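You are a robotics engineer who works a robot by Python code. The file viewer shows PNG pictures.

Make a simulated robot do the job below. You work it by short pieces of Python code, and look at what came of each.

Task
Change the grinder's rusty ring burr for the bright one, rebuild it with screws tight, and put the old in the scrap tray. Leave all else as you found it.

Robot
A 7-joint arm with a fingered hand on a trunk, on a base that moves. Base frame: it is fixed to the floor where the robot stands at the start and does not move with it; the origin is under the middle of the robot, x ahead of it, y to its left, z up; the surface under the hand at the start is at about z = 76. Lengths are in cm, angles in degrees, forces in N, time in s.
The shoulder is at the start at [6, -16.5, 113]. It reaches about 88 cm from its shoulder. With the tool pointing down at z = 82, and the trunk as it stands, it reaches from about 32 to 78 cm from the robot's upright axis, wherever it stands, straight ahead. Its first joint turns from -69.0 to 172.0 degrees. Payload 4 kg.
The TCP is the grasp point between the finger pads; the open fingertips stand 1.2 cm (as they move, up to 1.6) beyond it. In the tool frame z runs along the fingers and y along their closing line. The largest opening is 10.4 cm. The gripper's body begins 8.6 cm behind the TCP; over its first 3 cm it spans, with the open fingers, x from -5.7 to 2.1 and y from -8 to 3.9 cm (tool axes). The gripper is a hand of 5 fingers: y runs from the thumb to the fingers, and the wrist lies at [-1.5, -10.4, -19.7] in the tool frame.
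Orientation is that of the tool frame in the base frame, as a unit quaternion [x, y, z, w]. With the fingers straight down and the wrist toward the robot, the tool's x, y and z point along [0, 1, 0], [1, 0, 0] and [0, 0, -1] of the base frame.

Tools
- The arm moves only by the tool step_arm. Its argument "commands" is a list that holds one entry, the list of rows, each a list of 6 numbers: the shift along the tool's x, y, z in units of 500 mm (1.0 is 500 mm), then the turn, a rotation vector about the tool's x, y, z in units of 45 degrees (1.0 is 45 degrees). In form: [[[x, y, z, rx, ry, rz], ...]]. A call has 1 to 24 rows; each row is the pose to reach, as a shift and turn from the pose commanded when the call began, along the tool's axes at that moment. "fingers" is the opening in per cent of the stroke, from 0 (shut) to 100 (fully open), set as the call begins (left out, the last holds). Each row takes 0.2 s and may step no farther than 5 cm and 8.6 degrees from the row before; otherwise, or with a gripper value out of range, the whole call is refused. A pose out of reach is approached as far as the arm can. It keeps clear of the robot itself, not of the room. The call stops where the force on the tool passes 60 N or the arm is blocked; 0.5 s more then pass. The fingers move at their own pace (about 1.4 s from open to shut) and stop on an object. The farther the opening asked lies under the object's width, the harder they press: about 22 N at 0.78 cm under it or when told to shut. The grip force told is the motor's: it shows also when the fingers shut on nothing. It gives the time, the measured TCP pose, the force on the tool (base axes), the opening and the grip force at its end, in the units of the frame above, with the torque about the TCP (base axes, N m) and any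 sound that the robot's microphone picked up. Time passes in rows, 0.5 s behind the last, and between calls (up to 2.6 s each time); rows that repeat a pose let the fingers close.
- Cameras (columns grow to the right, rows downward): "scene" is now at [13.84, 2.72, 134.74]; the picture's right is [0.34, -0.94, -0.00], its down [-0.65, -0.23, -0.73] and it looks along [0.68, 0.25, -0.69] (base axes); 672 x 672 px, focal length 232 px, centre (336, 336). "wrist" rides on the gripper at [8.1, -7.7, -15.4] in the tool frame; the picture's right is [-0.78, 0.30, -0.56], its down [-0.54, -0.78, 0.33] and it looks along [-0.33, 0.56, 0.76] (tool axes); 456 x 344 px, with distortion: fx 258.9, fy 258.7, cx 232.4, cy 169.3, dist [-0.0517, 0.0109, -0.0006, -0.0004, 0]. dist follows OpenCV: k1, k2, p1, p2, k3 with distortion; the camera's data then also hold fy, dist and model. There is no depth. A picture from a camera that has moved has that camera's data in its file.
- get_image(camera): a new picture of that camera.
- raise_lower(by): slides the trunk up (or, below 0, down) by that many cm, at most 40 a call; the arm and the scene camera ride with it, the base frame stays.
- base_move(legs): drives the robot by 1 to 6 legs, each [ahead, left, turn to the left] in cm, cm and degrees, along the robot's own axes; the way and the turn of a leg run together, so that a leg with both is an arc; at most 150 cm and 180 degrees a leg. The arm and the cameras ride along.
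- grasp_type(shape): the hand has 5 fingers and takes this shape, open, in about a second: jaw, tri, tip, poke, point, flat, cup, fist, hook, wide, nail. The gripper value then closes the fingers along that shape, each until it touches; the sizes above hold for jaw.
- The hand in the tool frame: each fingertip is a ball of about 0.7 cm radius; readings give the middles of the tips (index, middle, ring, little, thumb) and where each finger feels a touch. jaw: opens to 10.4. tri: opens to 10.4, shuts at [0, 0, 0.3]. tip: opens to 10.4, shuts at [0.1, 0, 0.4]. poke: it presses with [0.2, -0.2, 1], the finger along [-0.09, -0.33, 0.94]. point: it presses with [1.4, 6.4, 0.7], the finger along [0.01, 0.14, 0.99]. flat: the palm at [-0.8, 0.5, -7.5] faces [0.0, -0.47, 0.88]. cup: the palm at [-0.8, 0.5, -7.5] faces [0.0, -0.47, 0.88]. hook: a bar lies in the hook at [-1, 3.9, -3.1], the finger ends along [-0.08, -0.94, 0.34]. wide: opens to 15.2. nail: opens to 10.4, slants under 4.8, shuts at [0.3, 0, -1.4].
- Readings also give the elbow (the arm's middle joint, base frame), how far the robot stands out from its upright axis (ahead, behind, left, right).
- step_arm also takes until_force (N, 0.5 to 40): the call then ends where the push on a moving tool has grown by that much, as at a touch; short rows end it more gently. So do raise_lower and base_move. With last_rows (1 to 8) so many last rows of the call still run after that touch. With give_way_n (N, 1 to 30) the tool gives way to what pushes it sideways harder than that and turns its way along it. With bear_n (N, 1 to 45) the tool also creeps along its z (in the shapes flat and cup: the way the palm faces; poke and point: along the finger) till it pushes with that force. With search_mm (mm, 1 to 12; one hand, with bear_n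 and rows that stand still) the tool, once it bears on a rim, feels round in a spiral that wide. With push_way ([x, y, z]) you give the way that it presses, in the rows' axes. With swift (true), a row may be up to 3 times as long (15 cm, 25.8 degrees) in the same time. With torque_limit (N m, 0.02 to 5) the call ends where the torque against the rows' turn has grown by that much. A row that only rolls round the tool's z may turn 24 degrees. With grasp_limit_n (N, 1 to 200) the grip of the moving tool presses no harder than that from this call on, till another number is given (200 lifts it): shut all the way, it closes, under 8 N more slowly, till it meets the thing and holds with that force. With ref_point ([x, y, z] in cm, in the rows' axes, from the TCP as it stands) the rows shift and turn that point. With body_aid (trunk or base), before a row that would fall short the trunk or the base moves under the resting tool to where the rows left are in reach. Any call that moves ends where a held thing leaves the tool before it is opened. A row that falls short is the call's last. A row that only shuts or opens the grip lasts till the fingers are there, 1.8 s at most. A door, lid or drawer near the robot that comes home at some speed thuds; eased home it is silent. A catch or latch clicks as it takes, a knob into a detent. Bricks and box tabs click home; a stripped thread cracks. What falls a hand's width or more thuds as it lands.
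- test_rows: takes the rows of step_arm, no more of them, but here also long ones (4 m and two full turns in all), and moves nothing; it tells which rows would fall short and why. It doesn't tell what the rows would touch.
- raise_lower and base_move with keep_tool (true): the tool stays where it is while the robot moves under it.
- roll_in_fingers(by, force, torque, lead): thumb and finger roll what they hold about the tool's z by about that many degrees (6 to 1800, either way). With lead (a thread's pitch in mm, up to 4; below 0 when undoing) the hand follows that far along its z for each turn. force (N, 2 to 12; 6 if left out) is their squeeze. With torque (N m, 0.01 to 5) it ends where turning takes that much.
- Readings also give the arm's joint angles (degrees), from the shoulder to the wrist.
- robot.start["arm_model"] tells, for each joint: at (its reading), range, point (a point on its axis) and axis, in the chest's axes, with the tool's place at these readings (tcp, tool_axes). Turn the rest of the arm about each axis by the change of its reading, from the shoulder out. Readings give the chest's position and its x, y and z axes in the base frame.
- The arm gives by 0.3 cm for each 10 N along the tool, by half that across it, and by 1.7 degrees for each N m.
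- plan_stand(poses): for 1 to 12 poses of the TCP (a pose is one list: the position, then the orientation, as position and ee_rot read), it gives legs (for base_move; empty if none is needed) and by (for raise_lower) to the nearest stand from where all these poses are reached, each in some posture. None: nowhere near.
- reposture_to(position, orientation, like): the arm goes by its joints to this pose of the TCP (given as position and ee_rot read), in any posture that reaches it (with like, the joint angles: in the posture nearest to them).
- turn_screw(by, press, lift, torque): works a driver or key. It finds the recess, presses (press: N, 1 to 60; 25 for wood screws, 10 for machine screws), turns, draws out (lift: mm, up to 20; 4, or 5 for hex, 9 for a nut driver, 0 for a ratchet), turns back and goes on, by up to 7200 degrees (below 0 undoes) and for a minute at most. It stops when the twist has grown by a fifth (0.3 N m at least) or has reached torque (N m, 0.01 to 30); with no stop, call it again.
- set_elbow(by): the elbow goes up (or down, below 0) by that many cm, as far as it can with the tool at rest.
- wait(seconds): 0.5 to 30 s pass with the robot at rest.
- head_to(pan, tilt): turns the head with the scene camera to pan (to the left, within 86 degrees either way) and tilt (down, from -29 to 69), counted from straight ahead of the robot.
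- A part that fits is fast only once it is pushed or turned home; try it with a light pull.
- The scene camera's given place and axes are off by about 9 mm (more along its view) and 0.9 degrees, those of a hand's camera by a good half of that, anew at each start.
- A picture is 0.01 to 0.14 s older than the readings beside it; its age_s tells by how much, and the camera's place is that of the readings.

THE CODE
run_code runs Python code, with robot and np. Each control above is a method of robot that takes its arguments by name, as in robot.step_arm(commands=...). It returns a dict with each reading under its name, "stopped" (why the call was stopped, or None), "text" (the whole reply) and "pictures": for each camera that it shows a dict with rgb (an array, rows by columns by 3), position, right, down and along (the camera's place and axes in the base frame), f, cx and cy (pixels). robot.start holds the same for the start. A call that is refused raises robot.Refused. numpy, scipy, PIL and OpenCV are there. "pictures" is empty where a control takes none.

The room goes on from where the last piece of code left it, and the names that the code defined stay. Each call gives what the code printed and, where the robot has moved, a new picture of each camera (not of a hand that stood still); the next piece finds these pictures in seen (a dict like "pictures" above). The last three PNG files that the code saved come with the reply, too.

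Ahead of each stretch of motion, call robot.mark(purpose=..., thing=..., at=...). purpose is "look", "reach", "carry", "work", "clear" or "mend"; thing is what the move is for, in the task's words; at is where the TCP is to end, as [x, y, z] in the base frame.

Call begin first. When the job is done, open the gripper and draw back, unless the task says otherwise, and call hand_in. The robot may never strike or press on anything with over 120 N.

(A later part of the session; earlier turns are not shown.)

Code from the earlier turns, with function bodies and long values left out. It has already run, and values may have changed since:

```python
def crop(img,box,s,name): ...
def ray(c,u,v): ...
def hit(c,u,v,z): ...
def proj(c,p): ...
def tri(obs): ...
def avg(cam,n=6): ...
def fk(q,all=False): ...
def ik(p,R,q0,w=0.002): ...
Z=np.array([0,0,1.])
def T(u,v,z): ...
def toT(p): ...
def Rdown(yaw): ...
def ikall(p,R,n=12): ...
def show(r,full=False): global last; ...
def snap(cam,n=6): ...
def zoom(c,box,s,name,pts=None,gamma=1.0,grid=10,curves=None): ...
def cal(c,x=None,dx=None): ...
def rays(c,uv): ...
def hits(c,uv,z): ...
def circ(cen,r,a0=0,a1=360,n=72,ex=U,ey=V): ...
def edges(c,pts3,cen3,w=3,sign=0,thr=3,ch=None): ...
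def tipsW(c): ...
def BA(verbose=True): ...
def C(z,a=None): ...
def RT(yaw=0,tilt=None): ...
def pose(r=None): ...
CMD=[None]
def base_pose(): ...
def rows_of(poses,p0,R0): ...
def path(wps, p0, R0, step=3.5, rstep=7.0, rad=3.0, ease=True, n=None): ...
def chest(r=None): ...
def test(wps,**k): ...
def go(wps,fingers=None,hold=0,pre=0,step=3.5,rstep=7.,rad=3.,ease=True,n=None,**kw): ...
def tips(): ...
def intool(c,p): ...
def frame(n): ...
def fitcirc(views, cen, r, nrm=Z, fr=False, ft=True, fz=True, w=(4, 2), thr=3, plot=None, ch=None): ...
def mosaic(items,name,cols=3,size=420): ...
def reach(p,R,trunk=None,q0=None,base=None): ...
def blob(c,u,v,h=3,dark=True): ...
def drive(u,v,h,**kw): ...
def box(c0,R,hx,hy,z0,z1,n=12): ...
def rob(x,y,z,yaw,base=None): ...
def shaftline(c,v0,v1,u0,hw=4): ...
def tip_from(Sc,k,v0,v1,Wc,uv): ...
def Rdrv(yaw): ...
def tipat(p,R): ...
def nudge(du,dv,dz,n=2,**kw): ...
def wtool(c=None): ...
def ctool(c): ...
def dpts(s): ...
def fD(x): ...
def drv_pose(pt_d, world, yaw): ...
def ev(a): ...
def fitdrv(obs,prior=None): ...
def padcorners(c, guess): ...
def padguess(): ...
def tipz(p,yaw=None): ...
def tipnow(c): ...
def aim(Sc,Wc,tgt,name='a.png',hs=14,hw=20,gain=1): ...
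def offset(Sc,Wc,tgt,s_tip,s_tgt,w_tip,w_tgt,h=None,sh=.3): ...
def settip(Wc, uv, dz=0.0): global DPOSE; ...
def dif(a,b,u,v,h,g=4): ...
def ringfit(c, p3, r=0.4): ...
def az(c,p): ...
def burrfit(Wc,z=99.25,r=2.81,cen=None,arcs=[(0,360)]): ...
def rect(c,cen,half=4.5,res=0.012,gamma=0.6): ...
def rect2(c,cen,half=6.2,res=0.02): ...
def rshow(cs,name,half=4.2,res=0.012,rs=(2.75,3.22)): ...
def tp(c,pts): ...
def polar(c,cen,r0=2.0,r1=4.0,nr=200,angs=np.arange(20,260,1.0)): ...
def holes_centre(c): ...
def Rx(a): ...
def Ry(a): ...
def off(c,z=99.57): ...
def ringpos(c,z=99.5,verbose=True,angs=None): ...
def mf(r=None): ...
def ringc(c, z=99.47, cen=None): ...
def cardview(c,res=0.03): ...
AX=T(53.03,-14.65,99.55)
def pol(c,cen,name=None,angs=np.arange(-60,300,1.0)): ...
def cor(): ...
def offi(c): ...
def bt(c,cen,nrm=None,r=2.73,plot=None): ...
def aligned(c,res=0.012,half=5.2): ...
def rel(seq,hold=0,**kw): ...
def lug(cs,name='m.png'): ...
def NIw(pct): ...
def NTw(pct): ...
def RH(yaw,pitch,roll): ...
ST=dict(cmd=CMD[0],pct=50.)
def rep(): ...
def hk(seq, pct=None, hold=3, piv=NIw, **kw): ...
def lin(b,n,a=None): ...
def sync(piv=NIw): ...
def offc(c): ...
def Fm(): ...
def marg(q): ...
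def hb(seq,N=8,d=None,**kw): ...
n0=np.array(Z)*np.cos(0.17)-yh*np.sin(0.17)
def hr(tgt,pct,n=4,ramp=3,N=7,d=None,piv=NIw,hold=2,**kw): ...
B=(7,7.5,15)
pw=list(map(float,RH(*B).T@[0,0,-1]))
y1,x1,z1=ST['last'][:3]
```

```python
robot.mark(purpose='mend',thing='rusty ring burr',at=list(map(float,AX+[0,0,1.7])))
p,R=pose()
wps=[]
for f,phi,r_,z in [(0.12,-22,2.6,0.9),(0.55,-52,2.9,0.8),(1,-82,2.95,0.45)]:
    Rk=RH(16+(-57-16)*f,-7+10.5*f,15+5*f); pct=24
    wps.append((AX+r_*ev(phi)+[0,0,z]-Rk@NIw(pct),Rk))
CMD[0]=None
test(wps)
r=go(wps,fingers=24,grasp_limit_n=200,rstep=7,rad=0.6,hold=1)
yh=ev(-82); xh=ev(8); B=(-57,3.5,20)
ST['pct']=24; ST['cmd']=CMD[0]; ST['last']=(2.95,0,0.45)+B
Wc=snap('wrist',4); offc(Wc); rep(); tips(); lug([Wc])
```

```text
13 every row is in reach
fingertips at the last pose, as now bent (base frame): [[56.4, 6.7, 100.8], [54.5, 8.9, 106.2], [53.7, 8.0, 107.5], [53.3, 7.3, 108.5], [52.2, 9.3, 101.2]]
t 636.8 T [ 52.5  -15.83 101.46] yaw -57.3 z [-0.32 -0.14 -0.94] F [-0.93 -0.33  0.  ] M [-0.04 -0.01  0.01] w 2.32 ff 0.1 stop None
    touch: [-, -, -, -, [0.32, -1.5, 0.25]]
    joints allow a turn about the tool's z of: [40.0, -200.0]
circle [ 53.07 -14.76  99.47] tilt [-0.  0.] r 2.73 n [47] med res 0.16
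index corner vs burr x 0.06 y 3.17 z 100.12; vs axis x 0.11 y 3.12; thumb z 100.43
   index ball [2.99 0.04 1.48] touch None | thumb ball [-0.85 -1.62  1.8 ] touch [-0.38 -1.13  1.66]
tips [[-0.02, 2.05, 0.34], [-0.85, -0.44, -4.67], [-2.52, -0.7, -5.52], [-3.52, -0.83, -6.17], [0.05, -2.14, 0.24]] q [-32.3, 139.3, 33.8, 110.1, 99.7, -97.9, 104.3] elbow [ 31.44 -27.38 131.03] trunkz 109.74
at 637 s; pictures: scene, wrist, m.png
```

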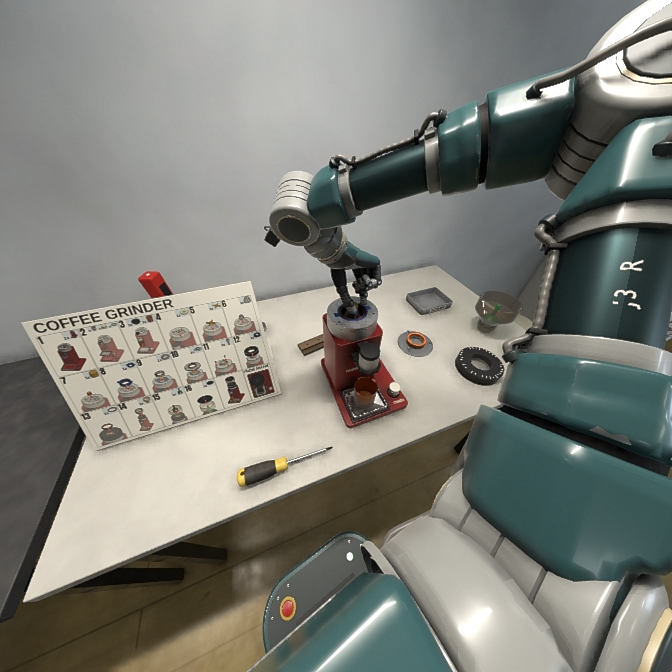

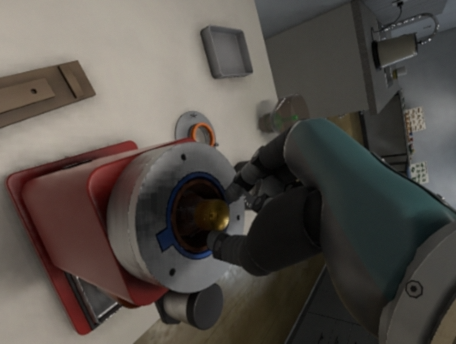

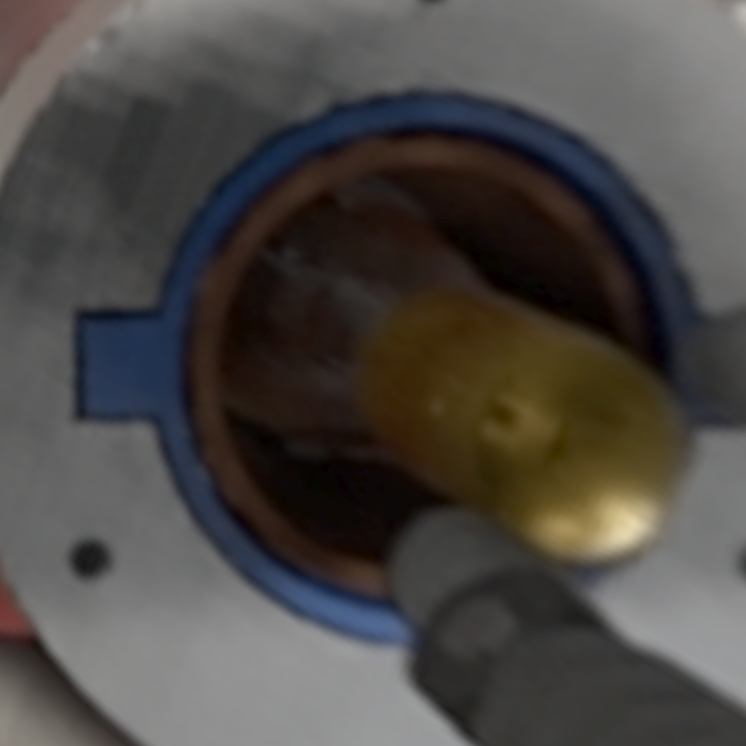

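```python
pw=list(map(float,RH(*B).T@[0,0,-1]))
robot.mark(purpose='work',thing='rusty ring burr',at=list(map(float,pose()[0]+[0,0,-0.8])))
r=hk([(2.75,-0.08,0.15)+B,(2.73,-0.08,-0.2)+B,(2.73,-0.08,-0.38)+B],hold=3,bear_n=7,push_way=pw)
y1,x1,z1=ST['last'][:3]
r=hk(lin((y1-0.8,x1,z1)+B,7),hold=3,bear_n=7,push_way=pw)
Wc=snap('wrist',3); offc(Wc)
```

```text
t 638.4 T [ 52.55 -15.66 100.67] yaw -57.2 z [-0.32 -0.15 -0.94] F [-1.12 -0.02  8.3 ] M [-0.17 -0.04  0.03] w 2.58 ff 0.0 stop None
    mean force: [0.02, -0.53, 7.8]
    touch: [[0.14, 2.09, 0.85], -, -, -, -]
    joints allow a turn about the tool's z of: [40.0, -210.0]
   index ball [2.7  0.13 0.72] touch [2.85 0.09 0.17] | thumb ball [-0.78 -1.58  0.98] touch None
   F (yh,xh,z) 0.5 -0.3 7.8
t 640.9 T [ 52.43 -15.05 100.57] yaw -57.4 z [-0.32 -0.15 -0.94] F [ 2.15 -5.99  5.  ] M [-0.16 -0.05 -0.07] w 2.74 ff 8.0 stop None
    mean force: [3.02, -5.28, 6.45]
    touch: [[0.19, 2.41, 1.05], -, -, -, [0.4, -2.32, 1.22]]
    joints allow a turn about the tool's z of: [40.0, -210.0]
   index ball [2.51 0.12 0.57] touch [ 2.53  0.16 -0.14] | thumb ball [-1.41 -1.61  0.87] touch [-1.83 -1.69 -0.15]
   F (yh,xh,z) 6.1 -0.4 6.5
circle [ 53.22 -14.68  99.47] tilt [-0.  0.] r 2.73 n [45] med res 0.19
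index corner vs burr x -0.01 y 2.76 z 99.21; vs axis x 0.19 y 2.65; thumb z 99.50
at 641 s; pictures: scene, wrist
```

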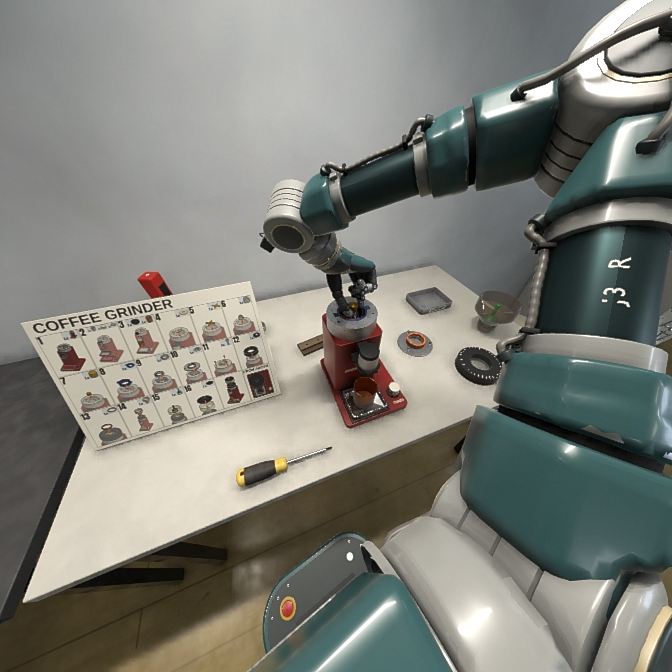

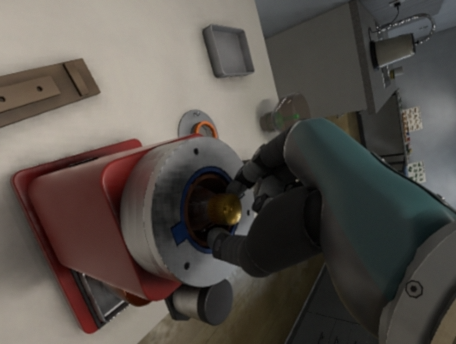

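```python
y1,x1,z1=ST['last'][:3]
r=hk([(y1,x1,z1,-57,4.5,20),(y1,x1,z1,-57,5.5,20)],hold=4,bear_n=7,push_way=pw)
if not r['stopped'] and Fm()[0]>4.5:
    y1,x1,z1=ST['last'][:3]
    r=hk(lin((y1,x1,z1+1.15,-57,4,20),6),hold=2)
```

```text
t 641.6 T [ 52.54 -15.08 100.78] yaw -57.5 z [-0.32 -0.15 -0.94] F [ 2.04 -3.4   3.1 ] M [-0.04  0.02 -0.01] w 2.61 ff 0.1 stop stopped in row 2: the held thing left the tool; the commanded pose is now the measured one
    touch: [[0.21, 2.55, 1.29], -, -, -, [0.34, -2.48, 1.23]]
    joints allow a turn about the tool's z of: [40.0, -210.0]
    stopped in row 2: the held thing left the tool; the commanded pose is now the measured one
   index ball [2.56 0.22 0.79] touch [ 2.72  0.26 -0.17] | thumb ball [-1.56 -1.53  1.05] touch [-1.91 -1.7   0.07]
at 642 s; pictures: scene, wrist
```

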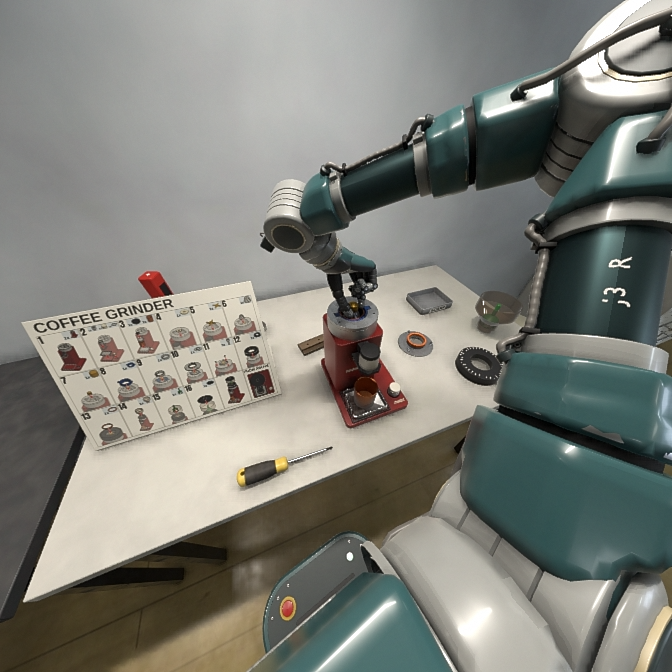

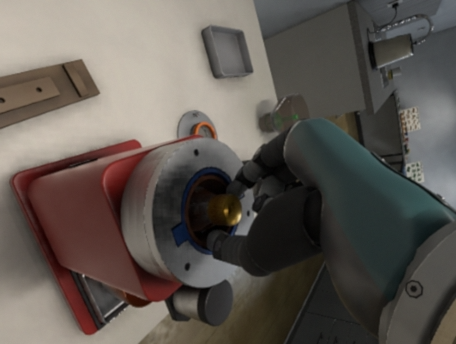

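```python
sync(); y1,x1,z1,a1,b1,c1=ST['last']
r=hk([(y1,x1,z1-0.05,a1,b1+1,c1),(y1,x1,z1-0.1,a1,b1+2,c1),(y1-0.1,x1,z1-0.1,a1,b1+2,c1),(y1-0.22,x1,z1-0.1,a1,b1+2,c1)],hold=3,bear_n=7,push_way=pw)
```

```text
sync [  2.21   0.14  -0.13 -57.47   2.56  20.33] [  2.6 -20.3  -0. ]
t 643.5 T [ 52.62 -15.24 100.46] yaw -57.8 z [-0.33 -0.13 -0.93] F [ 2.15 -8.32  5.4 ] M [-0.24 -0.05 -0.03] w 2.92 ff 0.0 stop None
    mean force: [5.26, -6.33, 6.71]
    touch: [[0.27, 2.25, 1.13], -, -, -, -]
    joints allow a turn about the tool's z of: [40.0, -210.0]
   index ball [2.63 0.25 0.44] touch [ 2.56  0.26 -0.4 ] | thumb ball [-1.28 -1.37  0.73] touch None
   F (yh,xh,z) 8.2 0.9 6.7
at 644 s; pictures: scene, wrist
```

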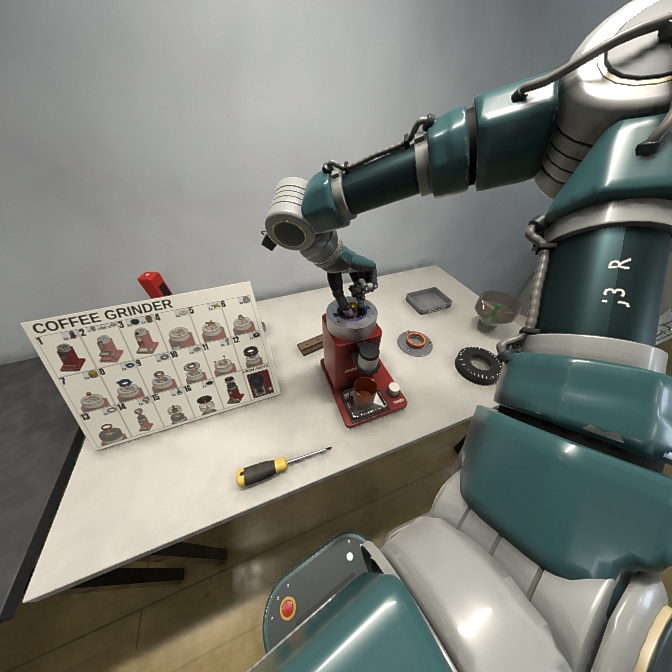

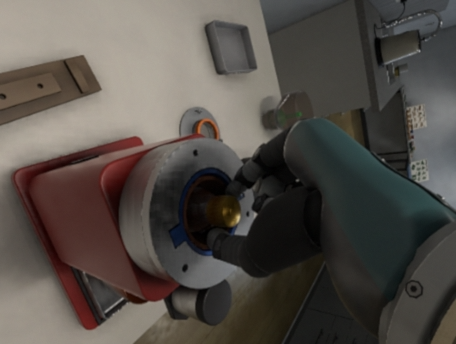

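```python
y1,x1,z1,a1,b1,c1=ST['last']
robot.mark(purpose='work',thing='rusty ring burr',at=list(map(float,pose()[0]+[0,0,1.0])))
r=hk(lin((y1+0.12,x1+0.06,z1+1.3,a1,b1-1,c1),6),hold=2)
Wc=snap('wrist',3)
zoom(Wc,(140,145,270,275),7,'z1.png',gamma=0.65,grid=20)
```

```text
t 645.4 T [ 52.47 -15.33 101.82] yaw -57.7 z [-0.33 -0.14 -0.93] F [ 1.54 -9.14  0.5 ] M [-0.13 -0.04 -0.06] w 2.65 ff 0.1 stop None
    mean force: [5.52, -7.06, 0.66]
    touch: [[0.32, 2.06, 1.12], -, -, -, -]
    joints allow a turn about the tool's z of: [30.0, -200.0]
   index ball [2.52 0.07 1.86] touch [2.44 0.08 0.98] | thumb ball [-1.21 -1.52  2.08] touch None
   F (yh,xh,z) 8.9 0.7 0.7
at 645 s; pictures: scene, wrist, z1.png
```

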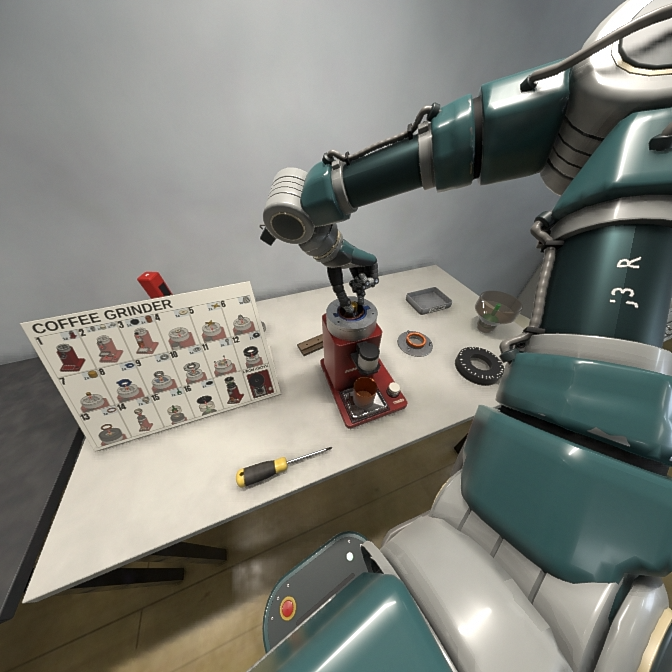

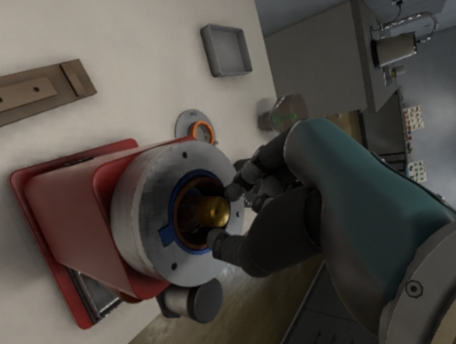

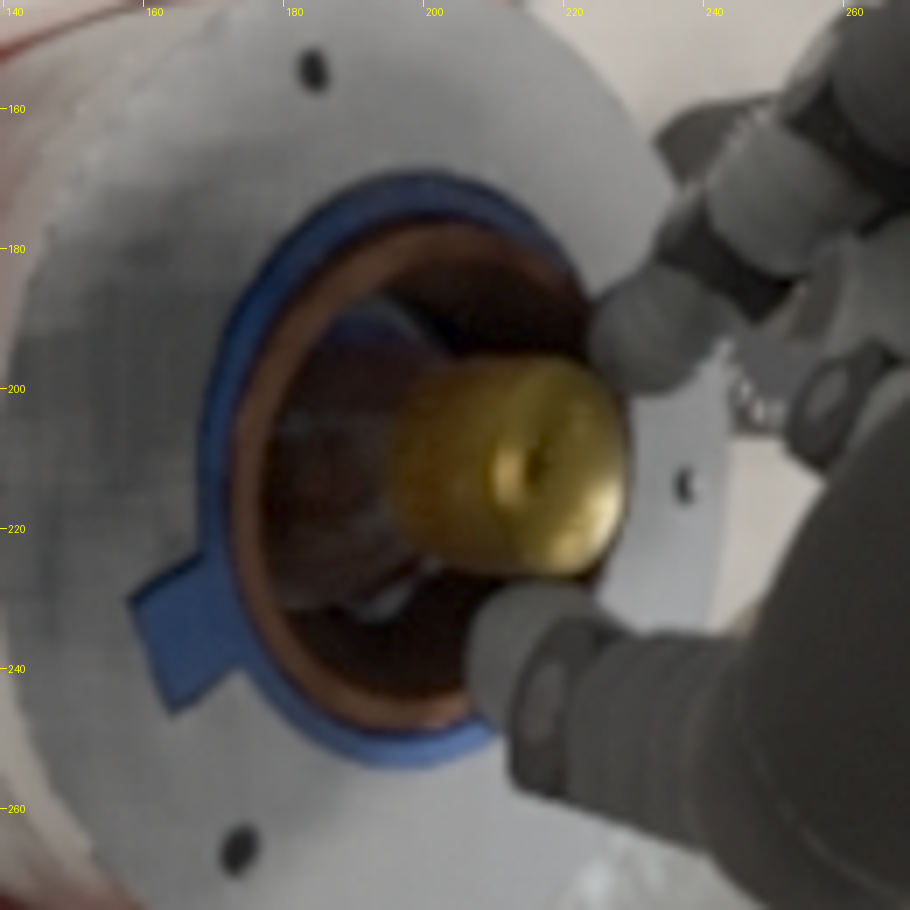

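```python
NTC=np.array([0.37,-2.38,1.22]); NIC=np.array([0.27,2.13,1.15])
def ring(c,guess=None,n0_=None,plot=None):
    global RC,RN
    RC,RN,_=fitcirc([(c,[(0,360)],-1)],RC if guess is None else guess,2.79,nrm=RN if n0_ is None else n0_,ft=True,fz=True,ch=[1,0,-1],w=(4,2,1.5),plot=plot)
    ce=RC+c['R']@np.array([0.1,-0.14,0])+[0,0,-0.15]
    for nm,t in (('index',NIC),('thumb',NTC)):
        q=c['tcp']+c['R']@t; d=q-ce; h=d@RN; rad=d-h*RN
        print('   %s corner: r %.2f angle %.0f above top %.2f  z %.2f'%(nm,np.linalg.norm(rad),np.degrees(np.arctan2(rad@xh,rad@yh)),h,q[2]-AX[2]))
    print('   ring centre',np.round([(ce-AX)@yh,(ce-AX)@xh,(ce-AX)[2]],2),'slope along yh %.1f xh %.1f'%(-np.degrees(RN@yh),-np.degrees(RN@xh)))
ring(Wc,AX-0.25*yh+[0,0,0.7],np.array(Z)*np.cos(0.2)-yh*np.sin(0.2))
y1,x1,z1,a1,b1,c1=ST['last']
r=hb(lin((y1,x1+0.05,z1-0.05,-42,-5,c1),7),N=8,hold=2)
Wc=snap('wrist',4); ring(Wc,plot='m.png')
```

```text
circle [ 53.13 -14.36 100.09] tilt [0.4 4.1] r 2.79 n [72] med res 0.19
   index corner: r 3.00 angle -2 above top 0.40  z 0.97
   thumb corner: r 2.22 angle -120 above top 0.84  z 1.15
   ring centre [-0.44  0.17  0.36] slope along yh 4.0 xh -1.0
t 647.6 T [ 52.21 -15.65 101.27] yaw -42.4 z [-0.17 -0.31 -0.93] F [-0.12 -6.58 -0.2 ] M [-0.09 -0.05 -0.09] w 2.55 ff 0.0 stop None
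    mean force: [4.43, -5.52, 0.5]
    touch: [[0.27, 1.87, 1.16], -, -, -, -]
    joints allow a turn about the tool's z of: [40.0, -210.0]
   index ball [2.36 0.03 1.54] touch [2.49 0.18 0.71] | thumb ball [-0.63 -2.39  1.22] touch None
   F (yh,xh,z) 7.0 0.7 0.5
circle [ 53.   -14.34 100.33] tilt [-0.5  4.1] r 2.79 n [62] med res 0.10
   index corner: r 3.18 angle 6 above top -0.07  z 0.74
   thumb corner: r 2.48 angle -98 above top -0.32  z 0.24
   ring centre [-0.48  0.    0.58] slope along yh 4.1 xh -0.1
at 648 s; pictures: scene, wrist, m.png
```

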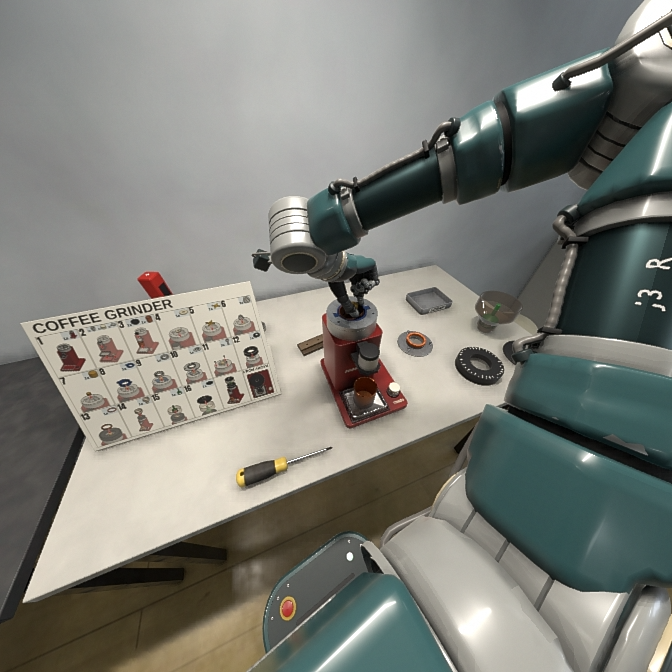

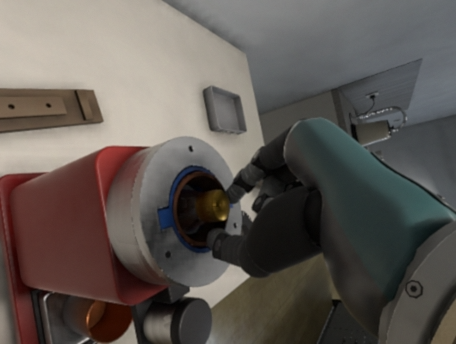

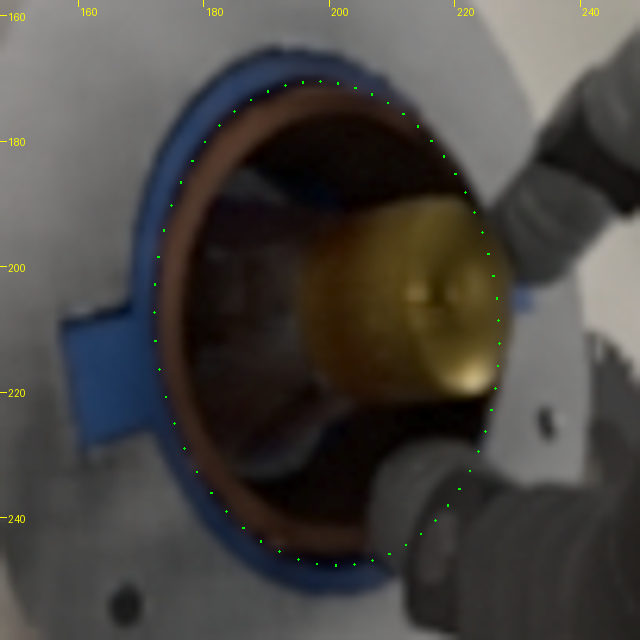

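```python
y1,x1,z1,a1,b1,c1=ST['last']
r=hb([(y1,x1+0.02,z1+0.05,-39.5,-5,c1),(y1,x1+0.04,z1+0.1,-37,-5.5,c1),(y1,x1+0.05,z1+0.15,-35,-7,c1),(y1,x1+0.05,z1+0.15,-35,-9,c1),(y1,x1+0.05,z1+0.15,-35,-10.5,c1)],N=8,hold=2)
Wc=snap('wrist',4)
def cn():
    p,R=pose(); f=lambda q:np.array([(q-AX)@yh,(q-AX)@xh,(q-AX)[2]]).round(2); print('   corners: index',f(p+R@NIC),'thumb',f(p+R@NTC))
cn()
zoom(Wc,(145,145,275,275),7,'z1.png',gamma=0.6,grid=20)
```

```text
t 649.2 T [ 51.94 -15.61 101.29] yaw -35.0 z [-0.07 -0.38 -0.92] F [ 0.84 -5.48 -0.6 ] M [-0.05  0.02 -0.07] w 2.58 ff 0.0 stop None
    mean force: [2.63, -5.63, 0.78]
    touch: [[0.29, 2.14, 1.23], -, -, -, [0.19, -2.07, 1.0]]
    joints allow a turn about the tool's z of: [50.0, -220.0]
   index ball [2.22 0.07 1.65] touch [2.51 0.38 0.88] | thumb ball [-0.45 -2.7   1.14] touch [-0.34 -2.69  0.39]
   F (yh,xh,z) 6.1 -0.9 0.8
   corners: index [2.49 0.37 0.96] thumb [-0.58 -2.82  0.07]
at 649 s; pictures: scene, wrist, z1.png
```

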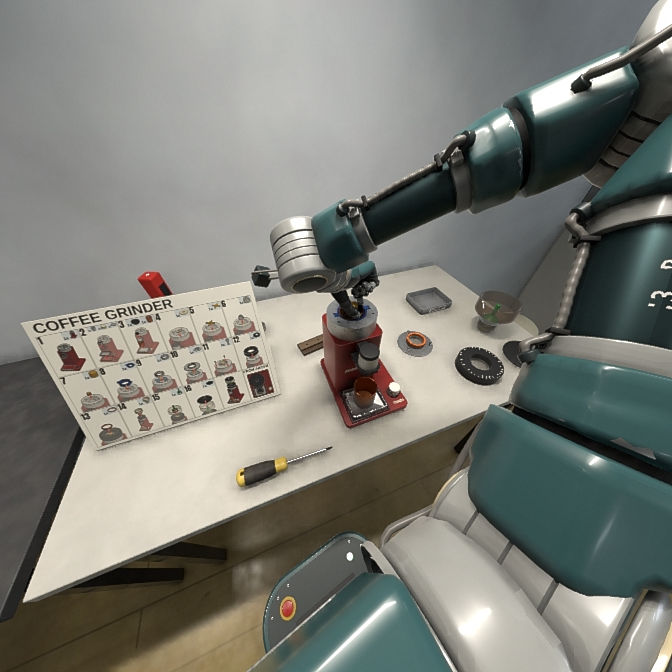

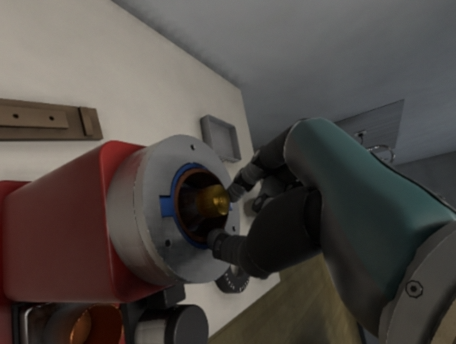

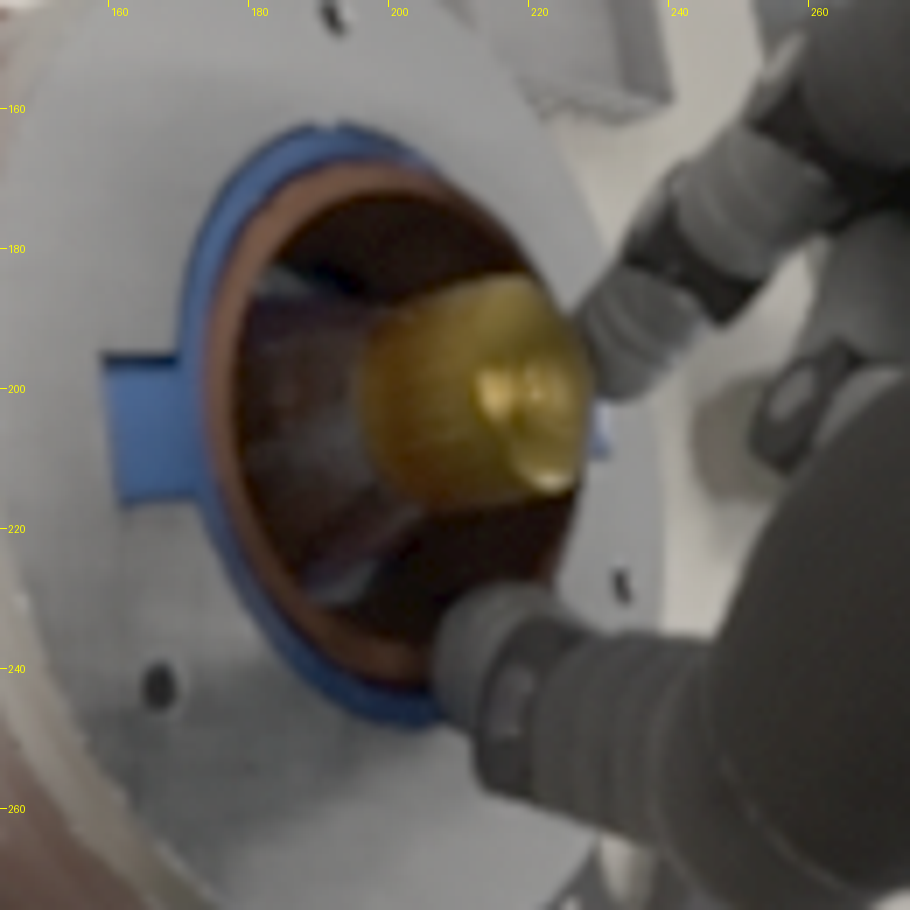

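```python
y1,x1,z1,a1,b1,c1=ST['last']
r=hb(lin((y1,x1+0.22,z1,-42,-10.5,c1),5),N=7,hold=2); cn(); tips()
```

```text
t 651.1 T [ 52.21 -15.15 101.28] yaw -41.8 z [-0.11 -0.37 -0.92] F [-1.14 -1.23 -0.8 ] M [0.01 0.   0.01] w 2.5 ff 0.0 stop None
    mean force: [0.78, -1.63, 0.11]
    touch: [[0.21, 1.3, 0.17], -, -, -, -]
    joints allow a turn about the tool's z of: [40.0, -210.0]
   index ball [1.87 0.12 1.71] touch [1.3  0.08 1.73] | thumb ball [-1.09 -2.27  1.16] touch None
   F (yh,xh,z) 1.8 -0.2 0.1
   corners: index [2.23 0.5  0.95] thumb [-1.19 -2.3   0.06]
tips [[-0.07, 1.75, 0.38], [-0.81, -0.42, -4.62], [-2.48, -0.78, -5.47], [-3.52, -0.83, -6.17], [-0.04, -2.09, 0.23]] q [-29.3, 142.5, 32.4, 123.6, 85.6, -94.5, 108.2] elbow [ 30.98 -26.   132.78] trunkz 109.76
at 651 s; pictures: scene, wrist
```

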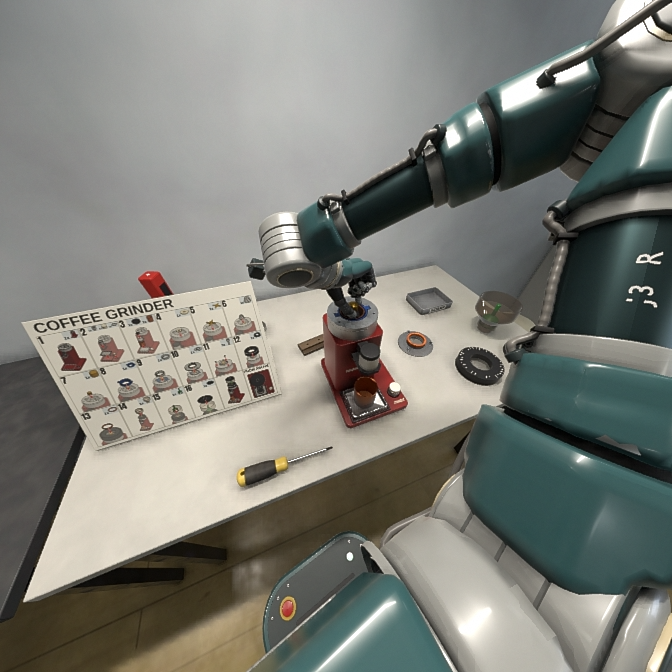

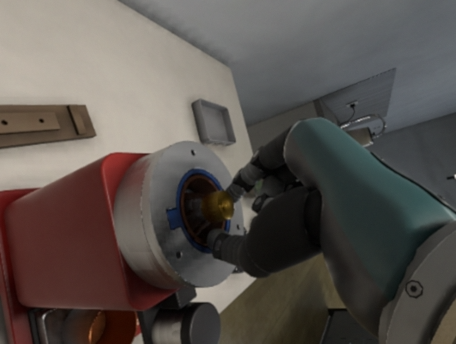

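```python
def NB(pct): return np.array([0.0,0.70+0.0525*pct,0.38])
robot.mark(purpose='mend',thing='rusty ring burr',at=list(map(float,AX+[0,0,1.7])))
yh=ev(-88); xh=ev(2)
ST['pct']=24; sync(NB); y1,x1,z1,a1,b1,c1=ST['last']
# raise the thumb and ease off the nut first, then open while turning
r=hk(lin((2.5,0.3,2.0,-28,-2,14),3),piv=NB,hold=0)
ST['pct']=52; sync(NB)
r=hk(lin((1.95,0.0,1.25,2,0,-2),7),piv=NB,pct=52,hold=1)
Wc=snap('wrist',5); tips()
ce=burrfit(Wc,z=99.47,r=2.73)+Wc['R']@np.array([0.1,-0.14,0]); print('burr centre',(ce-AX)@yh,(ce-AX)@xh)
lug([Wc])
```

```text
sync [  1.94   0.51   1.73 -41.81 -10.21  20.26] [-10.2 -20.3  -0. ]
t 652.1 T [ 51.84 -16.13 101.91] yaw -27.9 z [-0.08 -0.24 -0.97] F [0.04 0.09 0.7 ] M [ 0.03 -0.    0.01] w 2.7 ff 0.0 stop None
    joints allow a turn about the tool's z of: [90.0, -220.0]
   index ball [2.42 0.35 2.12] touch None | thumb ball [ 0.49 -3.09  2.06] touch None
sync [  3.23   1.7    2.13 -27.87  -2.28  14.25] [ -2.3 -14.2  -0. ]
t 654.7 T [ 49.7  -16.72 101.3 ] yaw 2.0 z [ 0.    0.04 -1.  ] F [-0.4  -0.14  0.3 ] M [-0.   -0.03  0.01] w 5.34 ff 0.1 stop None
    joints allow a turn about the tool's z of: [140.0, -210.0]
   index ball [ 1.9  -0.01  1.4 ] touch None | thumb ball [ 1.99 -6.93  1.4 ] touch None
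tips [[0.04, 3.39, 0.37], [-0.81, -0.42, -4.62], [-2.48, -0.78, -5.47], [-3.52, -0.83, -6.17], [-0.05, -3.53, 0.33]] q [-2.6, 88.8, 27.8, 132.3, 78.8, -83.8, 50.0] elbow [ 19.95 -42.19 109.98] trunkz 109.69
circle [ 52.91 -14.71  99.47] tilt [-0.  0.] r 2.73 n [59] med res 0.19
burr centre -0.04198668074137366 -0.2650210543530965
at 655 s; pictures: scene, wrist, m.png
```

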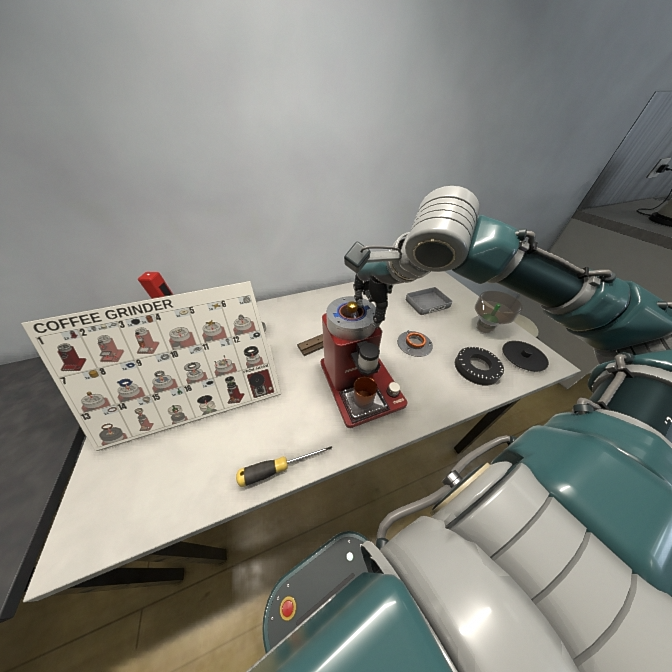

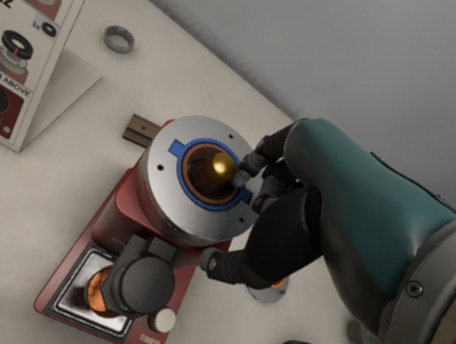

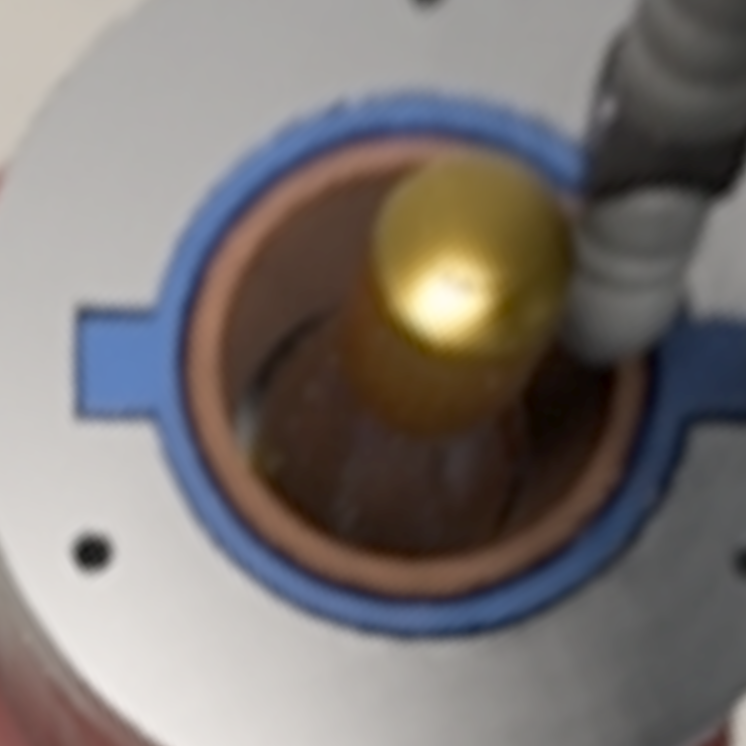

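```python
A=(2,0,-2); pw=list(map(float,RH(*A).T@[0,0,-1]))
robot.mark(purpose='work',thing='rusty ring burr',at=list(map(float,pose()[0]+[0,0,-1.2])))
r=hk([(1.85,-0.15,0.8)+A,(1.85,-0.15,0.38)+A,(2.05,-0.15,0.3)+A,(2.3,-0.15,0.3)+A,(2.4,-0.15,0.32)+A],piv=NB,hold=2)
r=hk([(2.1,-0.15,0.5)+A,(1.8,-0.15,0.45)+A,(1.78,-0.15,0.2)+A,(1.78,-0.15,0.0)+A],piv=NB,hold=4,bear_n=4,push_way=pw)
Wc=snap('wrist',4); tips(); lug([Wc])
```

```text
t 656.1 T [ 49.67 -16.97 100.21] yaw 2.0 z [ 0.    0.04 -1.  ] F [0.85 2.03 1.1 ] M [ 0.03 -0.04  0.04] w 5.42 ff 0.0 stop None
    mean force: [-0.38, 0.78, 0.98]
    touch: [[-0.47, 3.41, 1.08], -, -, -, -]
    joints allow a turn about the tool's z of: [140.0, -210.0]
   index ball [ 2.14 -0.08  0.22] touch [ 2.62 -0.02 -0.42] | thumb ball [ 2.24 -6.96  0.31] touch None
   F (yh,xh,z) -0.9 0.0 1.0
t 657.9 T [ 49.75 -16.62  99.55] yaw 1.5 z [ 0.01  0.04 -1.  ] F [ 1.24 -5.34  3.2 ] M [ 0.02 -0.08 -0.19] w 5.5 ff 0.0 stop None
    mean force: [2.43, -3.07, 3.03]
    touch: [[0.4, 3.49, 0.69], -, -, -, -]
    joints allow a turn about the tool's z of: [140.0, -210.0]
   index ball [ 1.87  0.1  -0.4 ] touch [ 1.46  0.15 -0.63] | thumb ball [ 1.87 -6.88 -0.37] touch None
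   F (yh,xh,z) 3.8 0.8 3.0
tips [[0.0, 3.44, 0.44], [-0.81, -0.42, -4.62], [-2.48, -0.78, -5.47], [-3.75, -0.82, -6.18], [-0.05, -3.53, 0.33]] q [-3.4, 86.8, 26.5, 133.9, 75.5, -83.6, 51.0] elbow [ 19.91 -42.28 108.63] trunkz 109.69
at 658 s; pictures: scene, wrist, m.png
```

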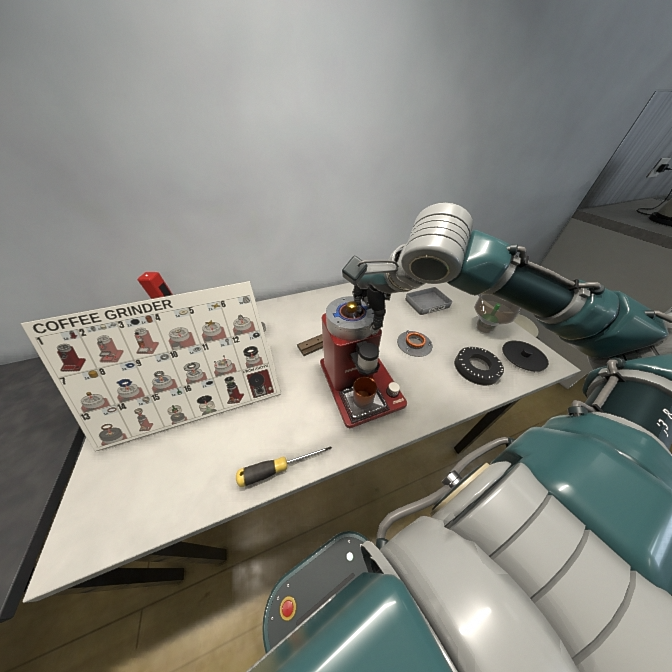

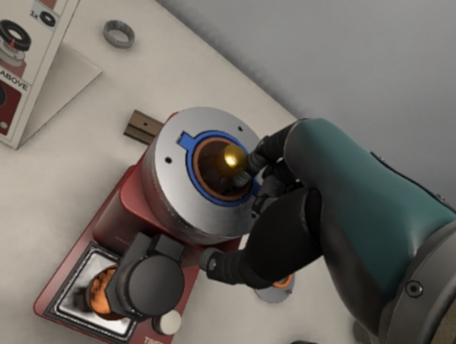

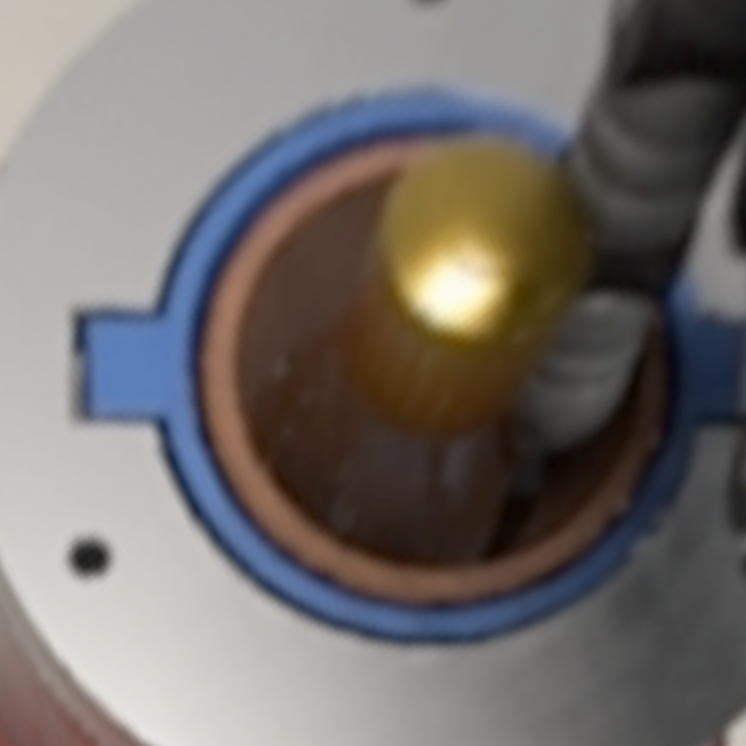

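```python
sync(NB); y1,x1,z1,a1,b1,c1=ST['last']
A=(2,0,-14)
r=hk([(y1+0.15,x1-0.1,z1+0.25,2,0,-6),(y1+0.3,x1-0.18,z1+0.35,2,0,-10),(y1+0.45,x1-0.2,z1+0.38)+A,(y1+0.65,x1-0.2,z1+0.38)+A,(y1+0.8,x1-0.2,z1+0.38)+A],piv=NB,hold=3)
Wc=snap('wrist',4); tips(); lug([Wc])
```

```text
sync [ 1.87  0.08 -0.34  1.5  -0.68 -2.17] [-0.7  2.2  0. ]
t 660.0 T [ 49.4  -17.09  99.78] yaw 2.4 z [-0.02  0.24 -0.97] F [0.09 4.16 2.4 ] M [ 0.07 -0.07  0.15] w 5.36 ff 0.0 stop None
    mean force: [-1.38, 3.14, 2.06]
    touch: [[-0.37, 3.48, 1.04], -, -, -, -]
    joints allow a turn about the tool's z of: [160.0, -140.0]
   index ball [ 2.05 -0.4  -0.19] touch [ 2.39 -0.24 -0.89] | thumb ball [ 2.3  -7.24 -0.08] touch None
   F (yh,xh,z) -3.4 0.2 2.1
tips [[0.14, 3.31, 0.44], [-0.81, -0.42, -4.62], [-2.48, -0.78, -5.47], [-3.59, -0.83, -6.27], [-0.05, -3.53, 0.33]] q [-2.6, 73.1, 33.1, 129.7, 80.4, -87.9, 43.6] elbow [ 19.6  -41.21 100.73] trunkz 109.68
at 660 s; pictures: scene, wrist, m.png
```

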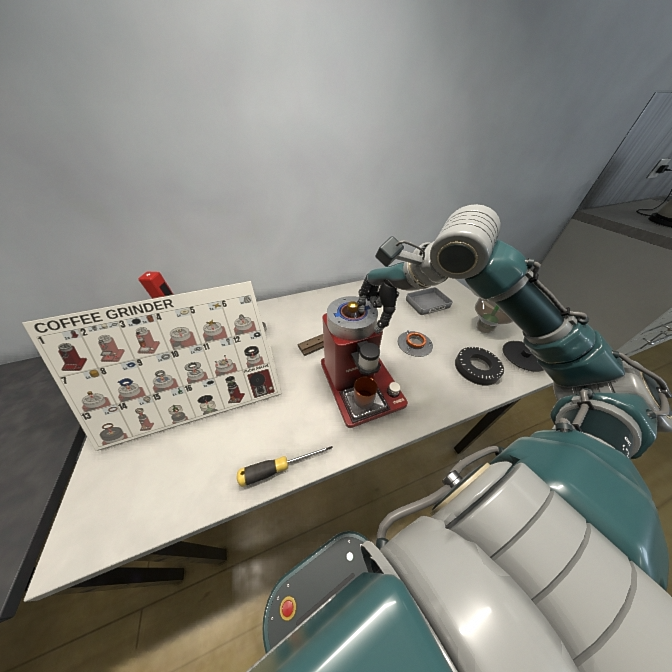

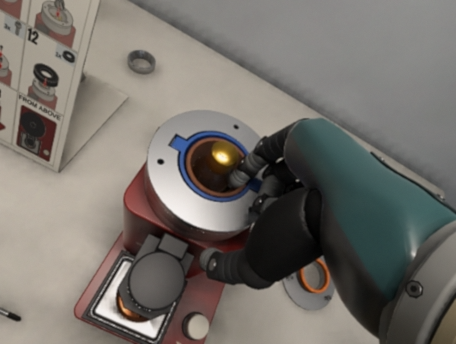

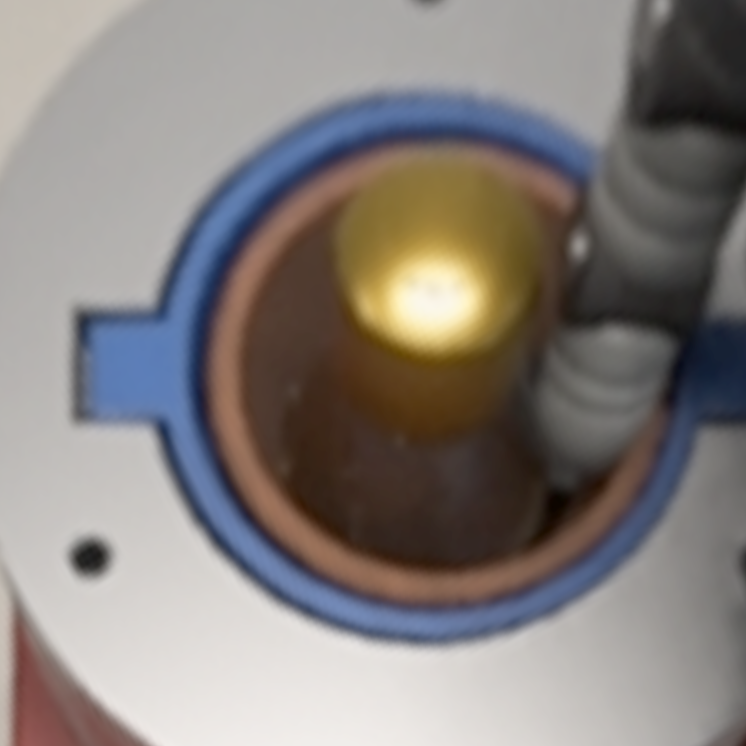

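```python
y1,x1,z1,a1,b1,c1=ST['last']
A=(27,0,-26)
R_=RH(*A); print(reach(AX+2.1*yh-R_@NB(52),R_))
r=hk([(y1-0.35,x1,z1+0.1,5,0,-15.5)]+lin((y1-0.4,x1+0.1,z1+0.2)+A,5,a=(y1-0.35,x1,z1+0.1,5,0,-15.5))+[(y1-0.15,x1+0.1,z1+0.2)+A,(y1+0.05,x1+0.1,z1+0.2)+A],piv=NB,hold=3)
Wc=snap('wrist',4); tips(); lug([Wc])
```

```text
(np.float64(0.0006841056068637822), array([  6.47,  67.13,  26.8 , 110.59, 100.7 , -89.87,  11.69]), array([ 20.95, -39.62,  97.58]), array([ 45.35, -32.1 , 116.97]))
t 662.5 T [ 49.72 -18.68  99.85] yaw 27.3 z [-0.21  0.39 -0.89] F [0.53 2.52 0.4 ] M [ 0.02 -0.01  0.11] w 5.56 ff 0.0 stop None
    mean force: [-0.85, 2.05, 0.68]
    touch: [[-0.24, 3.31, 0.45], -, -, -, -]
    joints allow a turn about the tool's z of: [200.0, -90.0]
   index ball [ 2.23 -0.36 -0.06] touch [ 2.51 -0.46 -0.24] | thumb ball [ 5.33 -6.69  0.02] touch None
   F (yh,xh,z) -2.2 0.2 0.7
tips [[0.03, 3.52, 0.38], [-0.81, -0.42, -4.62], [-2.48, -0.78, -5.47], [-3.59, -0.83, -6.27], [-0.05, -3.53, 0.33]] q [2.6, 69.6, 28.9, 111.2, 103.2, -87.9, 11.8] elbow [ 20.02 -40.36  98.78] trunkz 109.68
at 663 s; pictures: scene, wrist, m.png
```

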